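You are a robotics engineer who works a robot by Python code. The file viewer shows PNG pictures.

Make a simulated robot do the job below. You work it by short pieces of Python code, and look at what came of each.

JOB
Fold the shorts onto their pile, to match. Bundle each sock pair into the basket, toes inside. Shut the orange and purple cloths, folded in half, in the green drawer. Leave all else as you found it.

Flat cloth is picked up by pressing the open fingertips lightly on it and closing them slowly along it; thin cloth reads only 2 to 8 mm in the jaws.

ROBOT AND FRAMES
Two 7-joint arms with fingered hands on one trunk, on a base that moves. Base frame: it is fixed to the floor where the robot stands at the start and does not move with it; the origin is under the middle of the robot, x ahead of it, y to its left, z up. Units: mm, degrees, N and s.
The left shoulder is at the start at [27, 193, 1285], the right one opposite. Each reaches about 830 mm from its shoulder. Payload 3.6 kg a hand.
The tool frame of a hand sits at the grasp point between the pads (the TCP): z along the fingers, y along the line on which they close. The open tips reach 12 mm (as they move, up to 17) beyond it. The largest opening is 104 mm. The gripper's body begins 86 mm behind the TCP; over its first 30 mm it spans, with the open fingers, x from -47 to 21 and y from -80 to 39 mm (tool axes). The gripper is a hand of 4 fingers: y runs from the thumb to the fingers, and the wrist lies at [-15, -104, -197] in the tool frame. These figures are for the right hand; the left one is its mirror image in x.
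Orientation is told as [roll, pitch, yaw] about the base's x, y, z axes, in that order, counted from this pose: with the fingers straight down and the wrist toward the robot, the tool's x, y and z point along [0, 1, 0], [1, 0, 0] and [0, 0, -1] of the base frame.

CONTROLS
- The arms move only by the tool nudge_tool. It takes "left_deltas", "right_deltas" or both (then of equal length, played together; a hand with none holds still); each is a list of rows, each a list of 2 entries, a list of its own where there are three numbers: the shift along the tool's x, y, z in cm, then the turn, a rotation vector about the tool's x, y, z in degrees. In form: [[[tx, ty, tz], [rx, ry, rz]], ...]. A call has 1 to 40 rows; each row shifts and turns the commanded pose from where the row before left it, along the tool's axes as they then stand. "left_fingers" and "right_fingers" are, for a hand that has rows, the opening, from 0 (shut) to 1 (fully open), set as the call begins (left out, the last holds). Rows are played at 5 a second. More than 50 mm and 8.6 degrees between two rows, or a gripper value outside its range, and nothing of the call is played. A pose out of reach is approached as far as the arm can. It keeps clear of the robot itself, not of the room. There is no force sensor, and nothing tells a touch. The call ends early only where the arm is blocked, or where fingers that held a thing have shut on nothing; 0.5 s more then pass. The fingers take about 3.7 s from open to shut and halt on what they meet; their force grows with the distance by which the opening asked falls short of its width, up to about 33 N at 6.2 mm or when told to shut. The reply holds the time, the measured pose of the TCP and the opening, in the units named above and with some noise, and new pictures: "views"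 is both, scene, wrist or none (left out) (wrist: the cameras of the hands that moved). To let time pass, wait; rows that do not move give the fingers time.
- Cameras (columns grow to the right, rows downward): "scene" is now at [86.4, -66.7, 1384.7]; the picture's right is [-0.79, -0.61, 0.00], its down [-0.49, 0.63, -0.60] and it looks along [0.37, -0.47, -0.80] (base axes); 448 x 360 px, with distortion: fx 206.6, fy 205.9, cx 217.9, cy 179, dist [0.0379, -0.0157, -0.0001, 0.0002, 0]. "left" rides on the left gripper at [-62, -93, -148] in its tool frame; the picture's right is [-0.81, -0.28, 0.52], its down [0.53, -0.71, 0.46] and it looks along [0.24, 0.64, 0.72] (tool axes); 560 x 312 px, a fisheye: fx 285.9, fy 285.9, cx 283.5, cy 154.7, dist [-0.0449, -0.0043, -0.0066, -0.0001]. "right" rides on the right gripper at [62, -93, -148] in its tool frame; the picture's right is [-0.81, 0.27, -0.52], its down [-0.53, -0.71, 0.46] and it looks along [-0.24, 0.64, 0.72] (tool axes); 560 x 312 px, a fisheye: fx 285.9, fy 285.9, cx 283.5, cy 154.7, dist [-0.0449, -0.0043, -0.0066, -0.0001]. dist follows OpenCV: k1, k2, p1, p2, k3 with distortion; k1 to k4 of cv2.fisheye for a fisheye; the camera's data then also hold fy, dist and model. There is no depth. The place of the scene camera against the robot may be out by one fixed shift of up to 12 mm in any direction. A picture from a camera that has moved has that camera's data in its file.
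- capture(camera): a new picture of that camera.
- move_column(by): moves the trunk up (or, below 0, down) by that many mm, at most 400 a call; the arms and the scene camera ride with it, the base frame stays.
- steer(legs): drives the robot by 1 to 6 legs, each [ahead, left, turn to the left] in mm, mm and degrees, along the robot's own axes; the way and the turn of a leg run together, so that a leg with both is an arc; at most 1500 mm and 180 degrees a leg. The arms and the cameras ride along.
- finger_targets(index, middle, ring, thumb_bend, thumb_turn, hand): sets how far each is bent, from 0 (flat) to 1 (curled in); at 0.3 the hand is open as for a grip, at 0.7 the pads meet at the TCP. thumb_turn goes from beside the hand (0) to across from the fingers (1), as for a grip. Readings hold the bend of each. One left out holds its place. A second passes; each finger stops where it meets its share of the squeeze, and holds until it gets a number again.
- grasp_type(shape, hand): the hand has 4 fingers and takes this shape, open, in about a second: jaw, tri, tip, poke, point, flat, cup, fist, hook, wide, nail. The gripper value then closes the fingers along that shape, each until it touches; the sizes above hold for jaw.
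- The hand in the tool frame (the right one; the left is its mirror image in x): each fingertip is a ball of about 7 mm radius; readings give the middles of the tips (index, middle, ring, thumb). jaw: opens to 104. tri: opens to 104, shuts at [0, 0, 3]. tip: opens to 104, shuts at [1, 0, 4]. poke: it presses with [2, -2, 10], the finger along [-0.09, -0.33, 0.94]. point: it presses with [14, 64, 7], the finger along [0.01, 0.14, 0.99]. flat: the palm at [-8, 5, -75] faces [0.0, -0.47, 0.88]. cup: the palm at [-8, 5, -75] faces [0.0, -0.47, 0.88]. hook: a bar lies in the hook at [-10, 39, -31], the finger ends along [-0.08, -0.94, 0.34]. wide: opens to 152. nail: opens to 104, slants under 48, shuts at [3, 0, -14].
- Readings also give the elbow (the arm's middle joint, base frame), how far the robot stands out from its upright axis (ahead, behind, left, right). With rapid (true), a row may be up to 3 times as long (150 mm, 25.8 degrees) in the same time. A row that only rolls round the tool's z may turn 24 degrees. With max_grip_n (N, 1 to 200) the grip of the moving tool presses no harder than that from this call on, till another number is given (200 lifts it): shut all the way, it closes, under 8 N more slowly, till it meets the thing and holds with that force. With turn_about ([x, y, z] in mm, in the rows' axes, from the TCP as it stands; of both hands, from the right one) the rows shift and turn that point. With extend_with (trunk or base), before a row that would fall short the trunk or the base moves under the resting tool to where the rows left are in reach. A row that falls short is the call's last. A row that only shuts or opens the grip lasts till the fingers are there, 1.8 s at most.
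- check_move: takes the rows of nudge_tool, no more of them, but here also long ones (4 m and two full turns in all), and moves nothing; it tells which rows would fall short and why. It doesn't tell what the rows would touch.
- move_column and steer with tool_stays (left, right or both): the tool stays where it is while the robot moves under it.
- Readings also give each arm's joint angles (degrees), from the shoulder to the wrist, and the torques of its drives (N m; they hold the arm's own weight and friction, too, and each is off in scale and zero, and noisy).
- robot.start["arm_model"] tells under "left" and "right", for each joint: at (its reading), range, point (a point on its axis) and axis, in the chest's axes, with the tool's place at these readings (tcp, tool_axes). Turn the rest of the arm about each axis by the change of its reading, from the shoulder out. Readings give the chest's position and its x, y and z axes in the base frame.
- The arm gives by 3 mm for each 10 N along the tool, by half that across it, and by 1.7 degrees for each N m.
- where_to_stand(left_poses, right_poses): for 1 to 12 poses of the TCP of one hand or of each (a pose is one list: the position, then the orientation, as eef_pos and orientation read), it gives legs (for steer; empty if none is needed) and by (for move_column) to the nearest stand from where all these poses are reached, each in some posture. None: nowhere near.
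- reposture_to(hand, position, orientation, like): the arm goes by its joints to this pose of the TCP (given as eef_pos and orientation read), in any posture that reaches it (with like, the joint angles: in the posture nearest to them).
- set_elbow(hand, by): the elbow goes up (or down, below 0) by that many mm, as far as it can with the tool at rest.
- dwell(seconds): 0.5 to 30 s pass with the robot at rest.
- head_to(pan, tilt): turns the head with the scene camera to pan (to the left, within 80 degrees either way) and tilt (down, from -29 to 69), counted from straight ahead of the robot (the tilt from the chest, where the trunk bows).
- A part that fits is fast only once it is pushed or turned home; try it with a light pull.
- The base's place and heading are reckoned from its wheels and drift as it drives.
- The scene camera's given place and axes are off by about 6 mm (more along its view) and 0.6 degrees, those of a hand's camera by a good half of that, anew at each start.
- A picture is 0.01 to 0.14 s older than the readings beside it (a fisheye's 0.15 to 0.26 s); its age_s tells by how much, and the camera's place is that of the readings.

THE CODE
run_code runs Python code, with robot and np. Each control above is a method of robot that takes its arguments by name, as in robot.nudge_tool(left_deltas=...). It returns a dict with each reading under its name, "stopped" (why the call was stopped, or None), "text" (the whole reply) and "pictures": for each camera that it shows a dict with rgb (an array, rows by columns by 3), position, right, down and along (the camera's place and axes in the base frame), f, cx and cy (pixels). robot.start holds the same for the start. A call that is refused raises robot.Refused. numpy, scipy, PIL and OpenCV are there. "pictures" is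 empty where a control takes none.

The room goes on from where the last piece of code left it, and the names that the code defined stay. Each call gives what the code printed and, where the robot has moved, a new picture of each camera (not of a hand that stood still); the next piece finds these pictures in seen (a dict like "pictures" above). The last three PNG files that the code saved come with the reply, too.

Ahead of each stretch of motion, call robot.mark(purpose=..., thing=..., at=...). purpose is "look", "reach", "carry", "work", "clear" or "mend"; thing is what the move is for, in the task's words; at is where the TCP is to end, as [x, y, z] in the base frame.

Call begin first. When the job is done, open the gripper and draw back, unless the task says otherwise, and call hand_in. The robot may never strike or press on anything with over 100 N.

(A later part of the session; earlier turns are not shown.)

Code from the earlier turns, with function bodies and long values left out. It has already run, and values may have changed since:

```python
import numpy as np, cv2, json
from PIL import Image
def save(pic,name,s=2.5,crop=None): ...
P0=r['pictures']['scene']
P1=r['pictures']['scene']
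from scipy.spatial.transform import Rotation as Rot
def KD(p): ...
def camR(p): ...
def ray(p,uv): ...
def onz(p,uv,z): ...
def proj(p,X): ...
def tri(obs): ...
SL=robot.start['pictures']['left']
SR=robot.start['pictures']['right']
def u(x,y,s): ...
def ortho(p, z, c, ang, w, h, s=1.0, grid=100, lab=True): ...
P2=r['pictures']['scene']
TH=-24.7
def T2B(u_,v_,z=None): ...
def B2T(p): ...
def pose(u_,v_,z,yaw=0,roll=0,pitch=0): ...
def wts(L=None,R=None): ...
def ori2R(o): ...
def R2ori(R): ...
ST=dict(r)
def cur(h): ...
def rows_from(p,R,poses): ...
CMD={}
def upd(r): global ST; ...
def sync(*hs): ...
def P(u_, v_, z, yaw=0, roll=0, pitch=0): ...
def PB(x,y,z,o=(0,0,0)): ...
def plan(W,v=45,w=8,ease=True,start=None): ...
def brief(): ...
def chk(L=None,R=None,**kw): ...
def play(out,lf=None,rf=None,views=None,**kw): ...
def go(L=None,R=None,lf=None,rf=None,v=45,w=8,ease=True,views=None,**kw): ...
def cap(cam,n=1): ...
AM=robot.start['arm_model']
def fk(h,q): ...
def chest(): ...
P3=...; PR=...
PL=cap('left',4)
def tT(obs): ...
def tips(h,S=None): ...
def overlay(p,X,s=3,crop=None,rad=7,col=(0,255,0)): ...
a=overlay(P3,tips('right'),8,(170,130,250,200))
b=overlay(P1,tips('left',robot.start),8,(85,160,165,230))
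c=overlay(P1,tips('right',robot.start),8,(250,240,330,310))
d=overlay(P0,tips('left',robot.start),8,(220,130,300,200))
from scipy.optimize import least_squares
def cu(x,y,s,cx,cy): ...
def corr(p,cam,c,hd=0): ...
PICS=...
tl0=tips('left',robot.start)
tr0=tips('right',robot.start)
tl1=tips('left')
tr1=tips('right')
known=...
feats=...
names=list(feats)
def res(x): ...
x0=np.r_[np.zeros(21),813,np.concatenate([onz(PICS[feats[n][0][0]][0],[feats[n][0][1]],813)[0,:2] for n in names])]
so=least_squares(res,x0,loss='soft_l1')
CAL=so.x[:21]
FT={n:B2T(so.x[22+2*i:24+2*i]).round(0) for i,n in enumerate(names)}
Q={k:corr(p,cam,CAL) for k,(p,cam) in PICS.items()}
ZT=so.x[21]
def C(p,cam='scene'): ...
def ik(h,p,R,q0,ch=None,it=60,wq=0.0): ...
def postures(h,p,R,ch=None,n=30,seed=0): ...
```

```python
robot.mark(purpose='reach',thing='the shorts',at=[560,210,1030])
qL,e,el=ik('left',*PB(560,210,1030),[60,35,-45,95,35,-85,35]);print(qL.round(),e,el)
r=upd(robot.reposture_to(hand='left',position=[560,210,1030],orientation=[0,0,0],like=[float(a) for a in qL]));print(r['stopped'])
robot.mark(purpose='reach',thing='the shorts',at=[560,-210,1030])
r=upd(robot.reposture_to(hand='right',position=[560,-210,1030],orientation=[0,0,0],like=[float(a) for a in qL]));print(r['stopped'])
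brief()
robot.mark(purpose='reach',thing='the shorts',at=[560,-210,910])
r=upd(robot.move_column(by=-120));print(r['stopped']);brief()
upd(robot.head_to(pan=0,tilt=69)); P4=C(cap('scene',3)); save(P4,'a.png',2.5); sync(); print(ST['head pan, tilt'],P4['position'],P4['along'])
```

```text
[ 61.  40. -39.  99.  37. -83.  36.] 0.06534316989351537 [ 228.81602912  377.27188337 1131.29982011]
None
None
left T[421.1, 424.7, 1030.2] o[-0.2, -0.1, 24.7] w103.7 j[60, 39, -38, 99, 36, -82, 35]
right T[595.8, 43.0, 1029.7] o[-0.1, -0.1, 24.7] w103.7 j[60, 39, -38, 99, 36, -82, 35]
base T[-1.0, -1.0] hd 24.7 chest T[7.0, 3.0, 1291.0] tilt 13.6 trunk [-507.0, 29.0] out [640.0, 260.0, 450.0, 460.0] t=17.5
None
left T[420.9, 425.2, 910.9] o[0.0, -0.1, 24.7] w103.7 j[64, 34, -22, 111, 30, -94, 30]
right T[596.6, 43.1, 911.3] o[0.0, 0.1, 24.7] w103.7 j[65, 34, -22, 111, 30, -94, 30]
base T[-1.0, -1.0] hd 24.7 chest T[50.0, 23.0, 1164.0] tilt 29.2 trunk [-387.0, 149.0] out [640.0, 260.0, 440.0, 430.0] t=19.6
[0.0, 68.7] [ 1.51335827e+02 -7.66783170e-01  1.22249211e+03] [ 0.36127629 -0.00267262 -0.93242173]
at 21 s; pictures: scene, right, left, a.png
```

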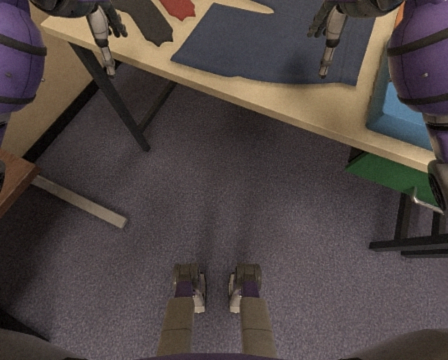

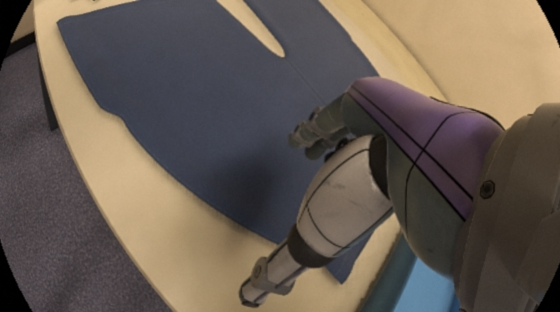

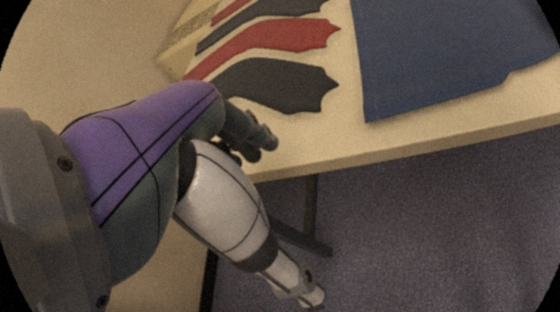

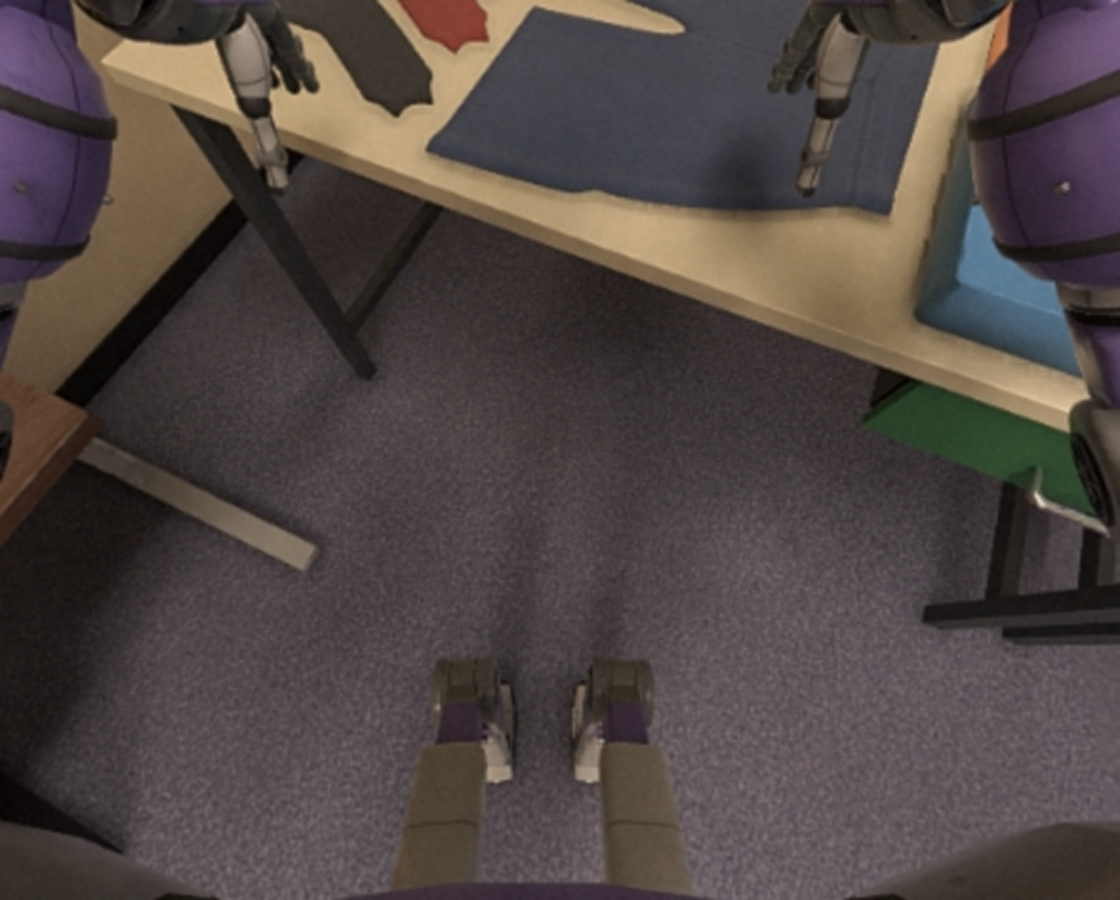

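```python
print('feet of tables',B2T(onz(P4,[u(925,620,2.5),u(1005,638,2.5),u(1000,600,2.5),u(315,555,2.5),u(368,375,2.5)],0)).round())
def leg_to(u_,v_,hd=0):
    b=ST['robot x, y, heading']; d=T2B(u_,v_)-np.array(b[:2]); a=np.radians(b[2])
    d=np.array([[np.cos(a),np.sin(a)],[-np.sin(a),np.cos(a)]])@d; th=np.radians(TH+hd-b[2])
    if abs(th)>1e-3:
        V=np.array([[np.sin(th),-(1-np.cos(th))],[1-np.cos(th),np.sin(th)]])/th; d=np.linalg.solve(V,d)
    return [float(d[0]),float(d[1]),float(np.degrees(th))]
def drive(u_,v_,hd=0,**kw):
    r=upd(robot.steer(legs=[leg_to(u_,v_,hd)],**kw)); print('stopped',r['stopped']); sync(); brief(); return r
def mark(purpose,thing,p): robot.mark(purpose=purpose,thing=thing,at=[float(a) for a in (p[0] if isinstance(p,tuple) else p)])
mark('reach','the shorts',P(985,365,910))
drive(425,155,0)
upd(robot.head_to(pan=0,tilt=48)); P5=C(cap('scene',4)); save(P5,'a.png',2.5)
def top(p,name,cu_,cv_,w=900,h=800,s=1.2,z=None,grid=100): Image.fromarray(ortho(p,ZT if z is None else z,T2B(cu_,cv_),TH,w,h,s,grid)).save(name)
top(P5,'b.png',860,150,1200,800,1.1)
```

```text
feet of tables [[ 550. -678.    0.]
 [ 586. -841.    0.]
 [ 665. -821.    0.]
 [ 101.  633.    0.]
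 [ 562.  776.    0.]]
stopped None
left T[980.6, 366.8, 909.7] o[0.0, 0.0, 0.1] w103.7 j[64, 34, -23, 111, 30, -94, 30]
right T[981.5, -52.9, 909.7] o[0.0, 0.0, 0.1] w103.7 j[64, 34, -22, 111, 30, -94, 30]
base T[420.0, 157.0] hd -0.1 chest T[477.0, 156.0, 1164.0] tilt 29.2 trunk [-387.0, 149.0] out [640.0, 260.0, 440.0, 440.0] t=24.1
at 25 s; pictures: scene, right, left, a.png, b.png
```

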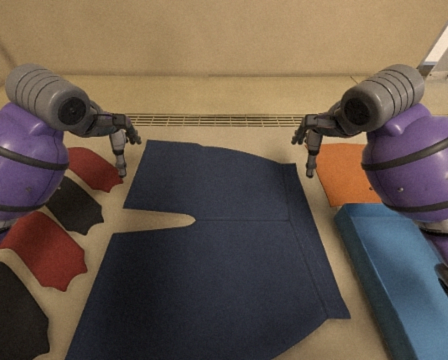

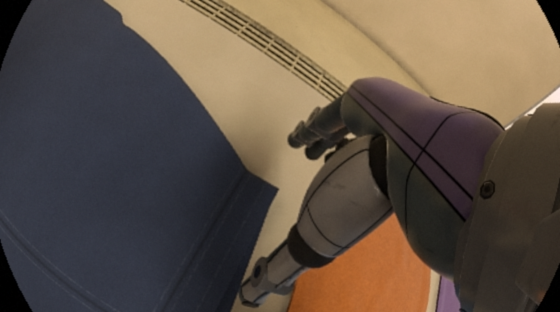

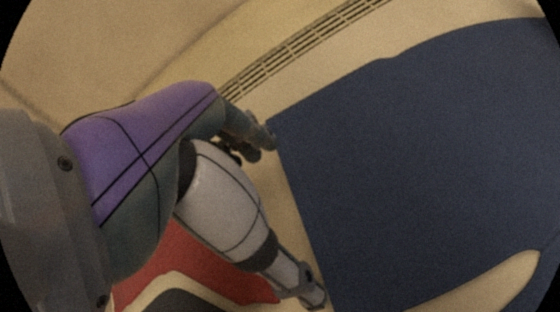

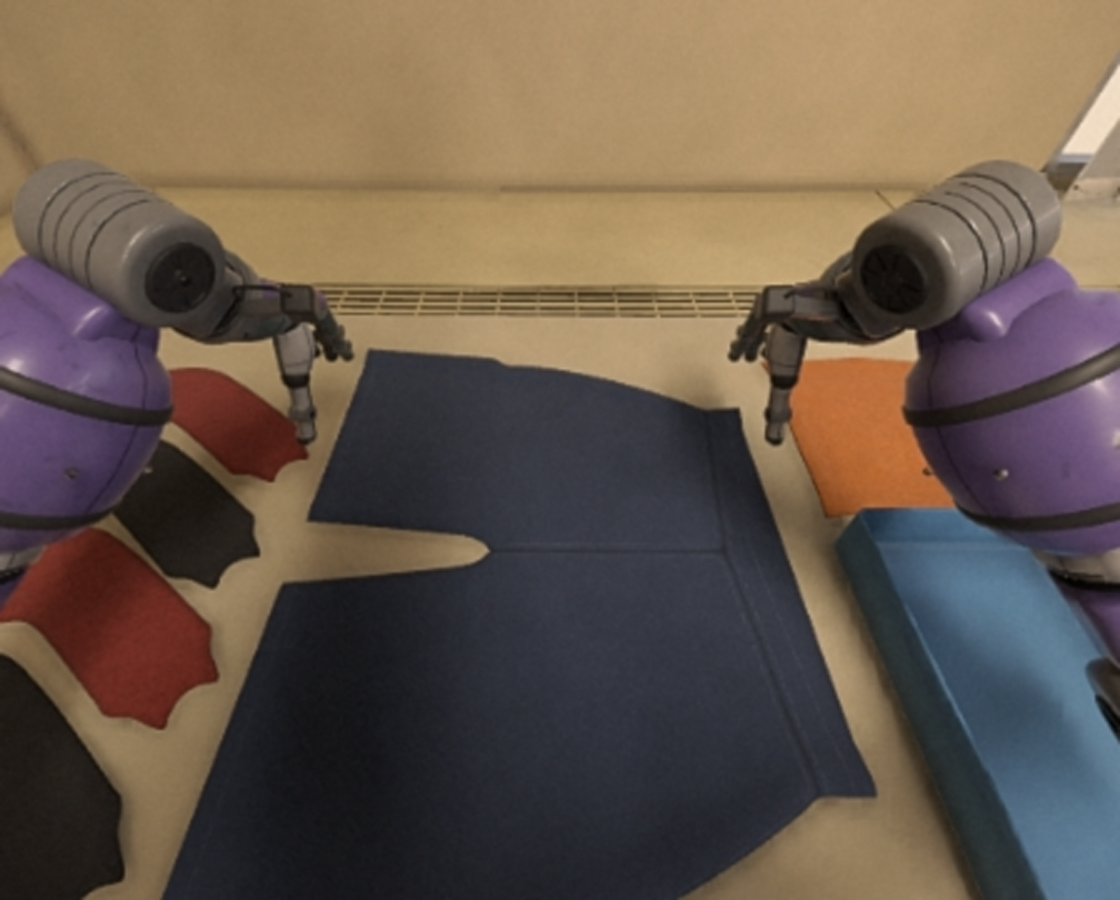

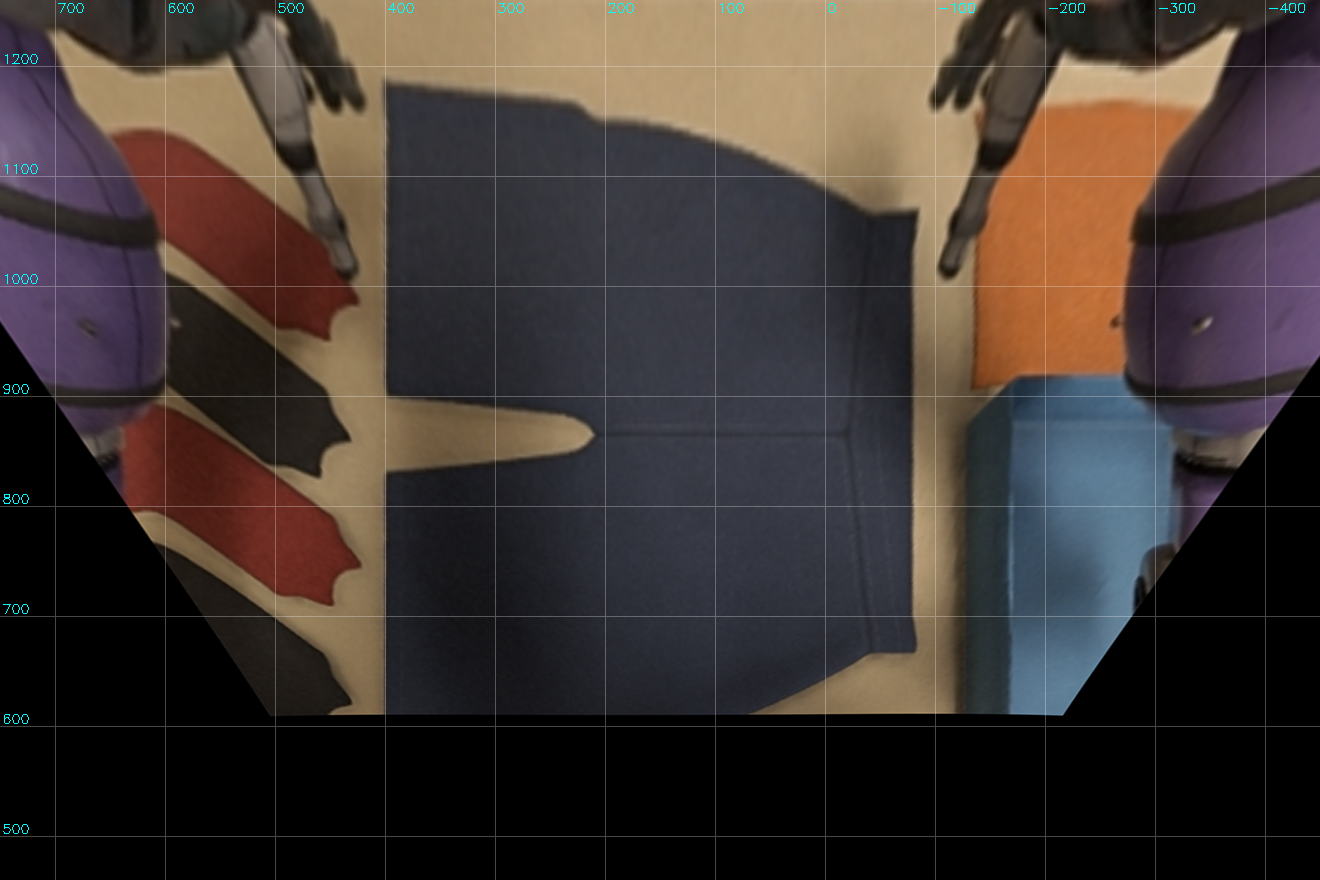

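```python
print(ST['left_elbow'],ST['right_elbow'])
L=[P(1125,365,865),P(1148,365,830)];Rr=[P(1025,-48,865),P(1032,-48,830)]
if chk(L,Rr,v=30):
    mark('reach','far edge of the shorts',L[-1])
    go(L,Rr,lf=.48,rf=.48,v=24); brief()
    print(ST['left_fingertips'],ST['right_fingertips'],ST['left_bend'])
    a=C(cap('left',3),'left');b=C(cap('right',3),'right')
    Image.fromarray(np.hstack([ortho(a,ZT,T2B(1130,330),TH,240,240,2.5,20),ortho(b,ZT,T2B(1030,-20),TH,240,240,2.5,20)])).save('a.png')
    print(B2T(tips('left')).round(),B2T(tips('right')).round())
```

```text
[824.0, 189.0, 955.0] [525.0, -464.0, 955.0]
8 rows: every row is in reach
NOTE ["left joints allow a turn about the tool's z of: [30.0, -50.0]", "right joints allow a turn about the tool's z of: [120.0, -100.0]"]
left T[1148.4, 364.6, 830.6] o[-0.0, 0.1, 0.1] w49.8 j[84, 16, -29, 51, 25, -63, 13]
right T[1031.6, -47.9, 830.1] o[-0.0, 0.1, 0.1] w49.8 j[64, 28, -27, 94, 24, -79, 26]
base T[420.0, 157.0] hd -0.1 chest T[477.0, 156.0, 1164.0] tilt 29.2 trunk [-387.0, 149.0] out [790.0, 260.0, 340.0, 410.0] t=27.8
[[-5.8, 31.8, 4.6], [10.7, 31.7, 3.7], [27.2, 33.5, 0.3], [0.2, -33.5, 3.1]] [[5.7, 31.6, 3.8], [-11.4, 32.3, 4.5], [-27.1, 33.1, -0.2], [0.1, -32.7, 3.2]] [0.51, 0.51, 0.51, 0.5, 1.0]
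[[1180.  359.  826.]
 [1180.  375.  827.]
 [1182.  392.  830.]
 [1115.  365.  828.]] [[1063.  -42.  826.]
 [1064.  -59.  826.]
 [1065.  -75.  830.]
 [ 999.  -48.  827.]]
at 28 s; pictures: scene, right, left, a.png
```

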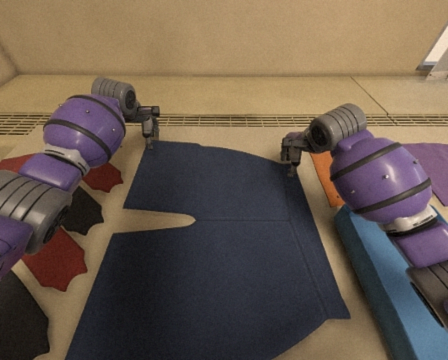

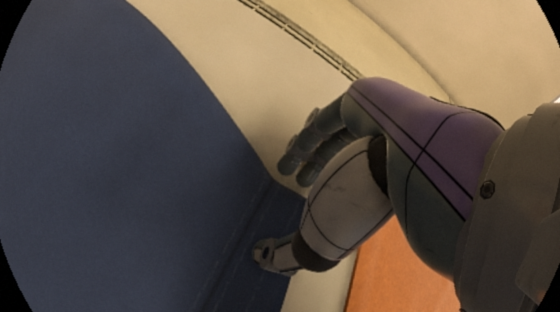

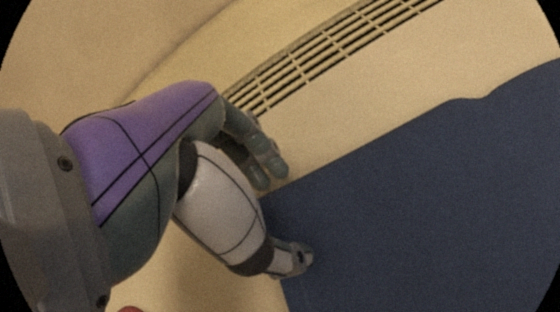

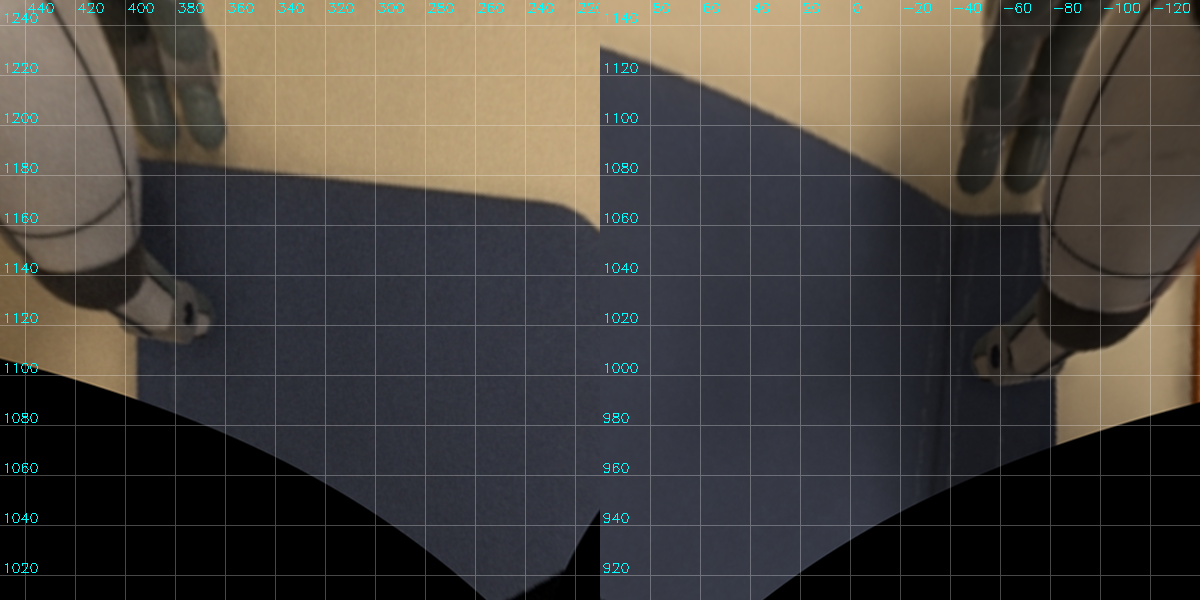

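```python
def give(*hs):
    for h in hs or ('left','right'):
        d=B2T(cur(h)[0]-CMD[h][0]); print(h,'cmd z %.1f'%CMD[h][0][2],'err',d.round(1),'w',ST[h+'_width'],'tq',ST[h+'_joint torques'],'tipz',[t[2] for t in ST[h+'_fingertips']],'tipy',[t[1] for t in ST[h+'_fingertips']])
give()
go([P(1147,365,812)],[P(1029,-48,812)],v=7); give()
```

```text
left cmd z 830.0 err [ 0.4 -0.4  0.6] w 49.8 tq [19.68, 2.76, 2.33, 6.8, -0.21, 0.57, 0.2] tipz [4.6, 3.7, 0.3, 3.1] tipy [31.8, 31.7, 33.5, -33.5]
right cmd z 830.0 err [-0.4  0.1  0.1] w 49.8 tq [19.47, 4.68, 4.54, 6.14, -0.58, 0.7, -0.03] tipz [3.8, 4.5, -0.2, 3.2] tipy [31.6, 32.3, 33.1, -32.7]
NOTE ["left joints allow a turn about the tool's z of: [30.0, -50.0]", "right joints allow a turn about the tool's z of: [120.0, -100.0]"]
left cmd z 812.0 err [0.3 0.2 1.1] w 49.8 tq [17.88, 1.12, 2.19, 5.95, -0.01, 0.43, 0.11] tipz [4.6, 3.7, 0.3, 3.1] tipy [31.8, 31.7, 33.5, -33.5]
right cmd z 812.0 err [ 0.  -0.1  1.8] w 49.8 tq [17.21, 3.75, 3.34, 4.54, -0.34, 0.32, -0.14] tipz [3.8, 4.5, -0.2, 3.2] tipy [31.6, 32.3, 33.1, -32.7]
at 29 s; pictures: scene, right, left
```

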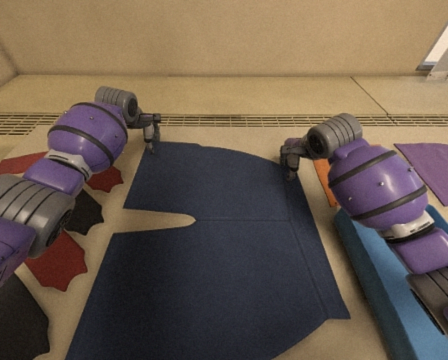

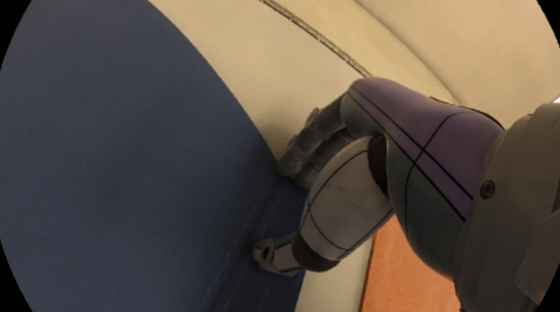

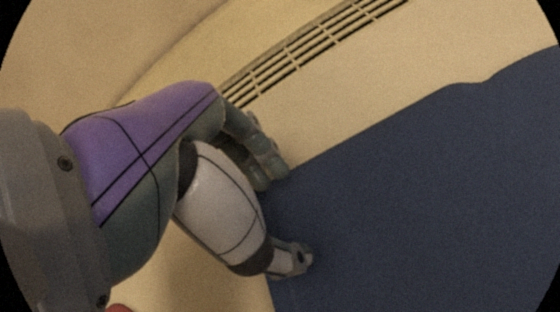

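```python
go([P(1147,365,810)],[P(1029,-48,810)],v=7); give(); brief()
```

```text
NOTE ["left joints allow a turn about the tool's z of: [30.0, -50.0]", "right joints allow a turn about the tool's z of: [120.0, -100.0]"]
left cmd z 810.0 err [0.2 0.1 3. ] w 50.0 tq [16.42, 1.29, 2.21, 3.32, -0.05, 0.15, 0.1] tipz [4.6, 3.7, 0.3, 3.1] tipy [31.8, 31.7, 33.5, -33.5]
right cmd z 810.0 err [ 0.2 -0.   4.1] w 50.0 tq [15.07, 3.54, 3.0, 3.63, -0.12, 0.13, -0.15] tipz [3.8, 4.5, -0.2, 3.2] tipy [31.6, 32.3, 33.1, -32.7]
left T[1147.2, 365.1, 813.0] o[0.0, 0.0, 0.1] w50.0 j[83, 15, -30, 49, 25, -60, 12]
right T[1029.2, -48.0, 814.1] o[0.0, 0.0, 0.1] w50.0 j[62, 28, -27, 93, 24, -76, 26]
base T[420.0, 157.0] hd -0.1 chest T[476.0, 156.0, 1164.0] tilt 29.2 trunk [-387.0, 149.0] out [790.0, 260.0, 330.0, 410.0] t=29.7
at 30 s; pictures: scene
```

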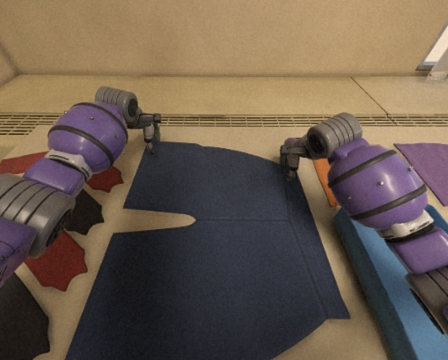

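```python
ZC=813.5
def hold(n,hs=('left','right'),lf=None,rf=None,**kw):
    return play({h:[CMD[h]]*n for h in hs},lf,rf,**kw)
mark('work','pinch the far edge of the shorts',P(1147,365,811))
out={'left':[P(1147,365,811)]*10,'right':[P(1029,-48,811.5)]*10}
play(out,0,0); give(); print(ST['left_bend'],ST['right_bend'])
a=cap('left',3);b=cap('right',3)
Image.fromarray(np.hstack([cv2.resize(a['rgb'][100:312,190:400],None,fx=3,fy=3,interpolation=cv2.INTER_CUBIC),cv2.resize(b['rgb'][100:312,170:380],None,fx=3,fy=3,interpolation=cv2.INTER_CUBIC)])).save('a.png')
```

```text
NOTE ["left joints allow a turn about the tool's z of: [30.0, -50.0]", "right joints allow a turn about the tool's z of: [120.0, -100.0]"]
left cmd z 811.0 err [-0.5 -0.9  2.6] w 0.0 tq [16.78, 3.3, 2.24, 4.12, -0.46, 0.39, 0.24] tipz [3.7, 3.3, 1.9, 3.3] tipy [3.2, 1.6, 0.3, -13.5]
right cmd z 811.5 err [-0.5  1.1  3.6] w 0.0 tq [15.11, 5.17, 3.7, 3.9, -0.99, 0.13, -0.16] tipz [4.6, 4.5, 0.7, 4.2] tipy [4.4, 3.7, 0.1, -14.1]
[0.71, 0.71, 0.72, 0.67, 1.0] [0.7, 0.71, 0.72, 0.69, 1.0]
at 32 s; pictures: scene, right, left, a.png
```

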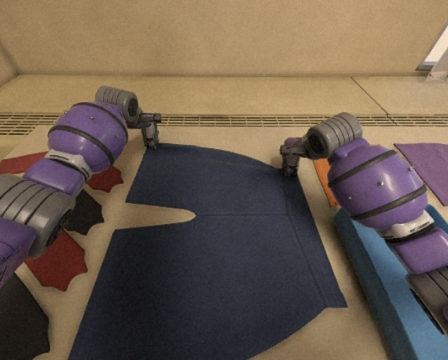

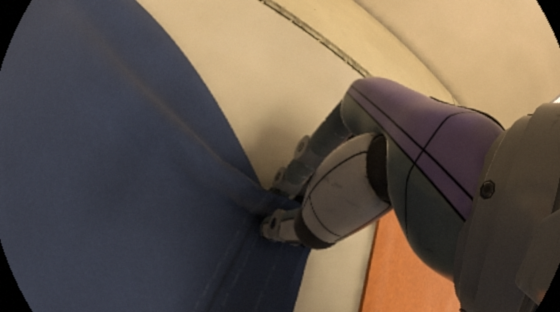

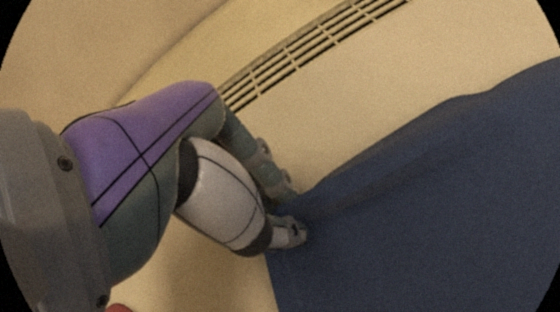

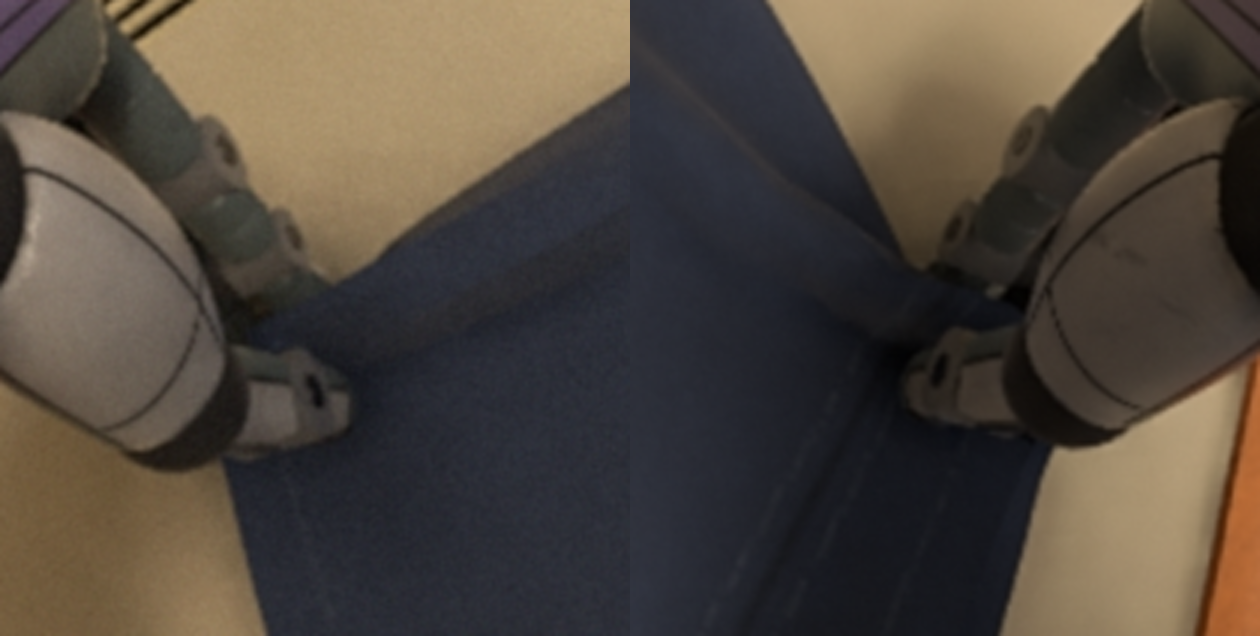

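```python
mark('work','fold the shorts lengthwise',P(1128,365,850))
go([P(1144,365,825),P(1128,365,855,pitch=-4)],[P(1028,-48,823),P(1020,-48,842,pitch=-4)],v=14); give()
P6=C(cap('scene',4)); top(P6,'b.png',900,160,700,600,1.6,grid=50)
a=cap('left',3);b=cap('right',3)
def hands(name='a.png'):
    a=cap('left',3);b=cap('right',3)
    Image.fromarray(np.hstack([cv2.resize(a['rgb'][72:312,170:450],None,fx=2.5,fy=2.5,interpolation=cv2.INTER_CUBIC),cv2.resize(b['rgb'][72:312,110:390],None,fx=2.5,fy=2.5,interpolation=cv2.INTER_CUBIC)])).save(name)
hands()
```

```text
NOTE ["left joints allow a turn about the tool's z of: [60.0, -70.0]", "right joints allow a turn about the tool's z of: [140.0, -120.0]"]
left cmd z 855.0 err [-0.3 -0.1  0.5] w 0.0 tq [18.86, 2.71, 3.55, 5.65, -0.34, 0.54, 0.08] tipz [3.7, 2.7, 1.9, 2.6] tipy [3.2, 1.0, 0.3, -9.4]
right cmd z 842.0 err [-0.3 -0.  -0.3] w 0.0 tq [19.42, 5.19, 4.75, 5.15, -0.86, 0.55, -0.15] tipz [4.5, 5.6, 0.7, 4.7] tipy [3.9, 3.6, 0.1, -11.9]
at 34 s; pictures: scene, right, left, b.png, a.png
```

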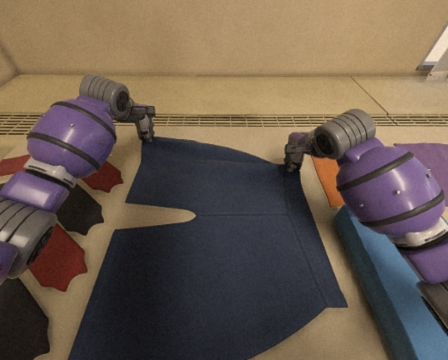

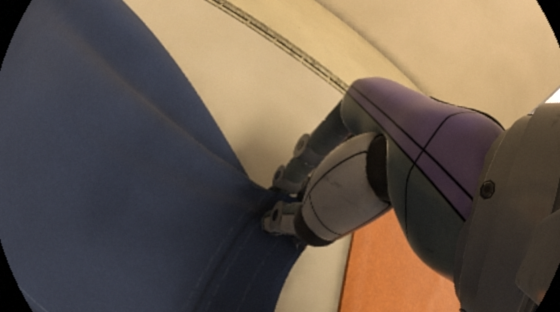

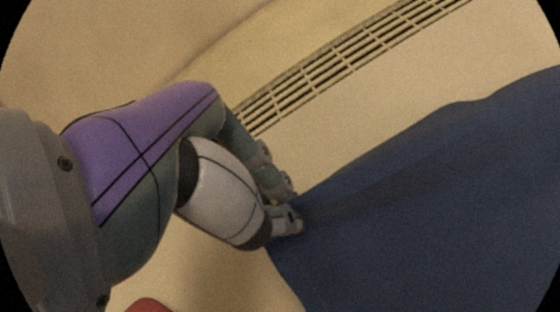

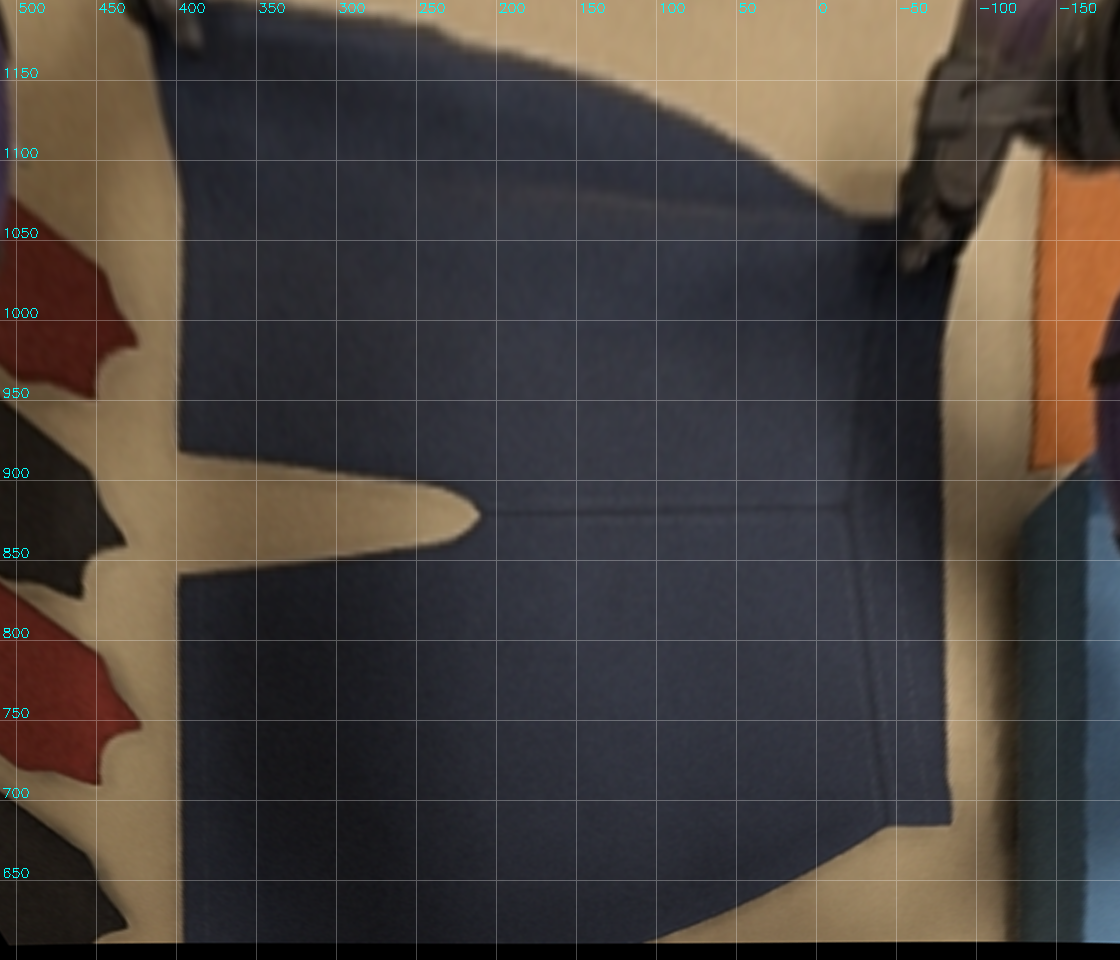

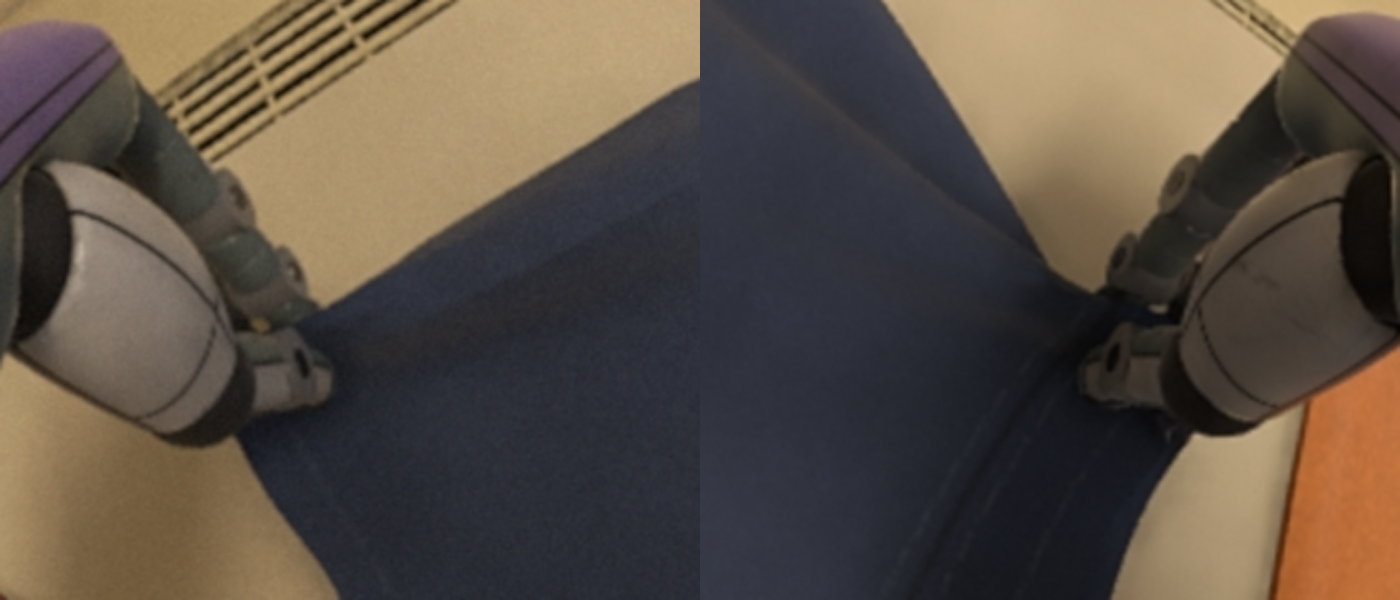

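```python
import io,contextlib
_play=play
def play(out,lf=None,rf=None,views=None,**kw):
    f=io.StringIO()
    with contextlib.redirect_stdout(f): r=_play(out,lf,rf,views,**kw)
    for l in f.getvalue().split('\n'):
        if l.startswith('NOTE'):
            it=[x for x in eval(l[5:]) if 'joints allow a turn' not in x]
            if it: print('NOTE',it)
        elif l: print(l)
    return r
L=[P(1070,365,945,pitch=-12),P(1000,365,1005,pitch=-20)];Rr=[P(995,-48,882,pitch=-12),P(965,-48,908,pitch=-20)]
if chk(L,Rr,v=30):
    mark('work','fold the shorts lengthwise',P(850,365,1005))
    go(L,Rr,v=30); brief()
    P7=C(cap('scene',3)); save(P7,'b.png',2.5)
    hands()
```

```text
8 rows: every row is in reach
left T[1000.6, 364.9, 1005.1] o[0.1, -20.0, 0.1] w0.0 j[66, 35, -19, 122, 23, -88, 32]
right T[965.2, -47.6, 908.4] o[0.2, -19.9, -0.1] w0.0 j[47, 38, -19, 126, 14, -76, 37]
base T[420.0, 157.0] hd -0.1 chest T[477.0, 156.0, 1164.0] tilt 29.2 trunk [-387.0, 149.0] out [610.0, 260.0, 440.0, 450.0] t=36.1
at 36 s; pictures: scene, right, left, b.png, a.png
```

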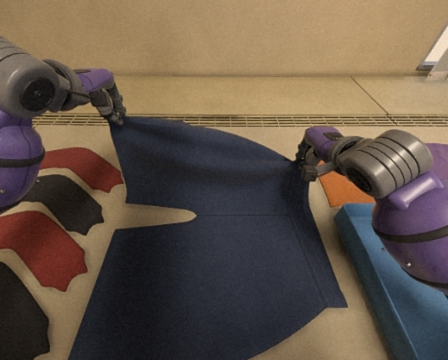

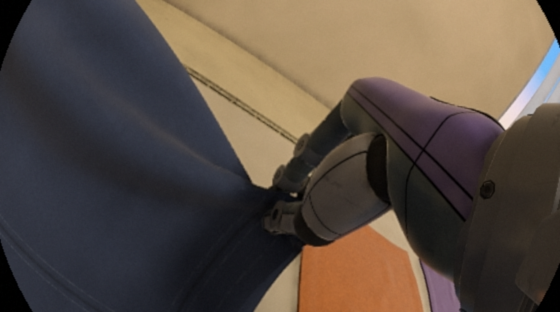

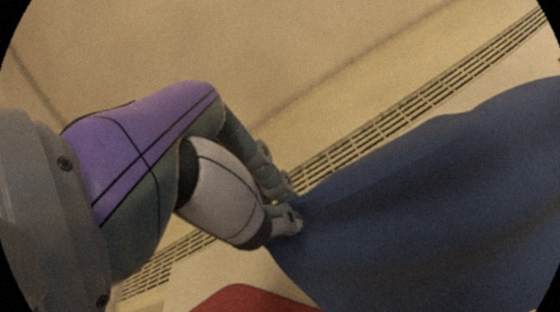

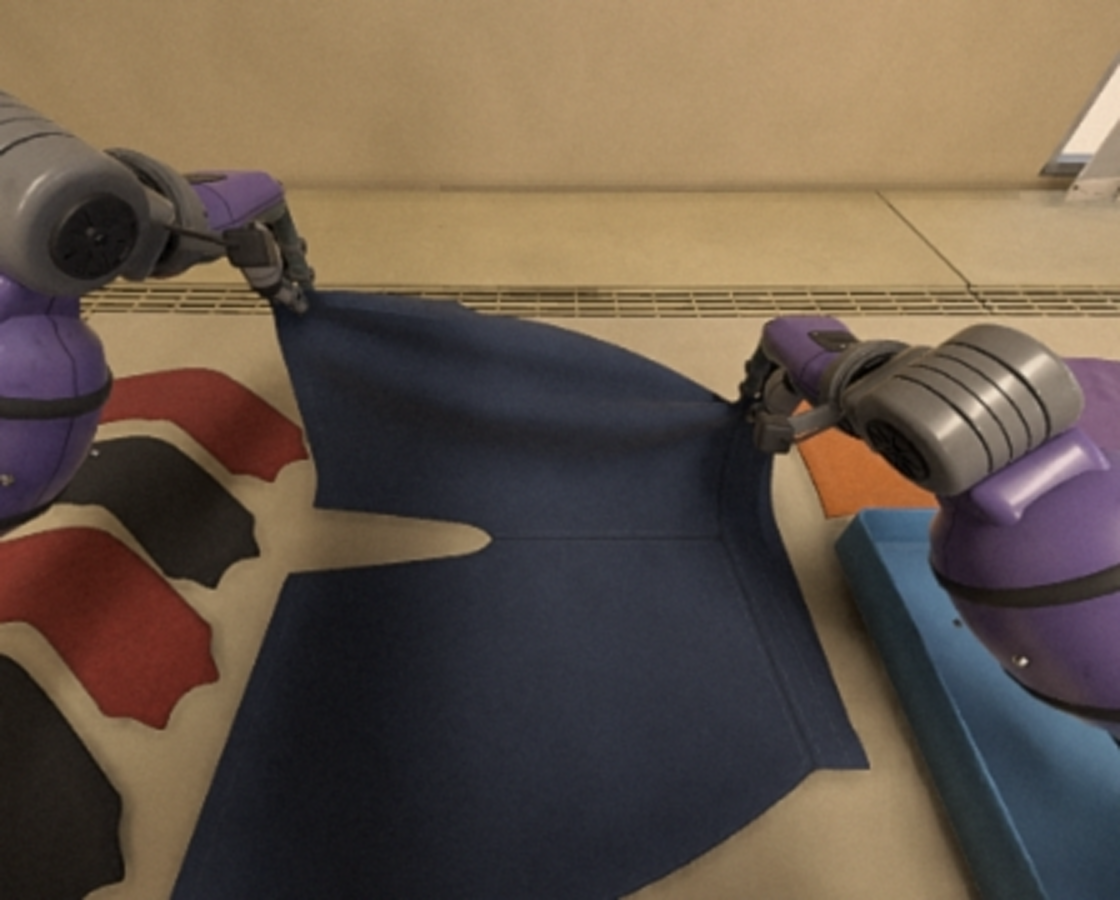

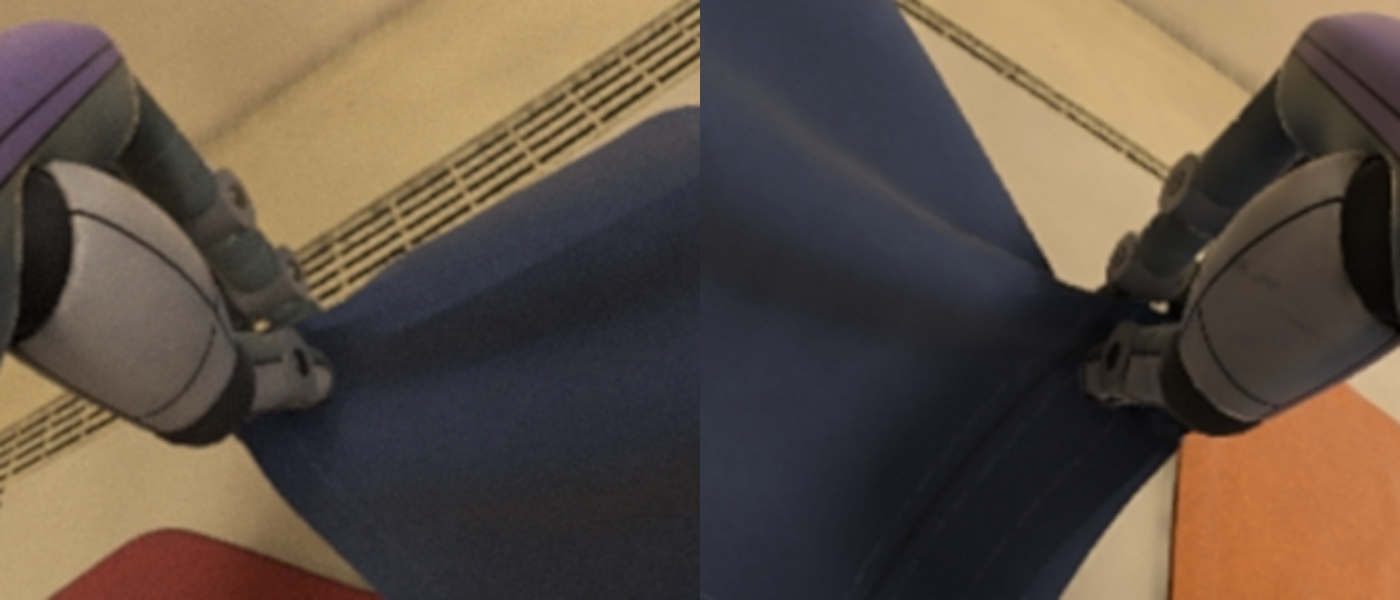

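```python
mark('work','fold the shorts lengthwise',P(820,365,1005))
drive(240,157,0)
upd(robot.head_to(pan=0,tilt=52))
P8=C(cap('scene',3)); save(P8,'b.png',2.5); top(P8,'c.png',780,160,800,600,1.5,grid=50)
hands()
```

```text
stopped None
left T[815.8, 368.3, 1004.8] o[0.1, -19.9, 0.4] w0.0 j[66, 35, -19, 122, 24, -88, 32]
right T[782.6, -44.2, 908.1] o[0.2, -19.8, 0.2] w0.0 j[47, 38, -19, 126, 14, -76, 37]
base T[240.0, 155.0] hd 0.3 chest T[293.0, 157.0, 1164.0] tilt 29.2 trunk [-388.0, 148.0] out [610.0, 260.0, 440.0, 450.0] t=43.1
at 44 s; pictures: scene, right, left, b.png, c.png, a.png
```

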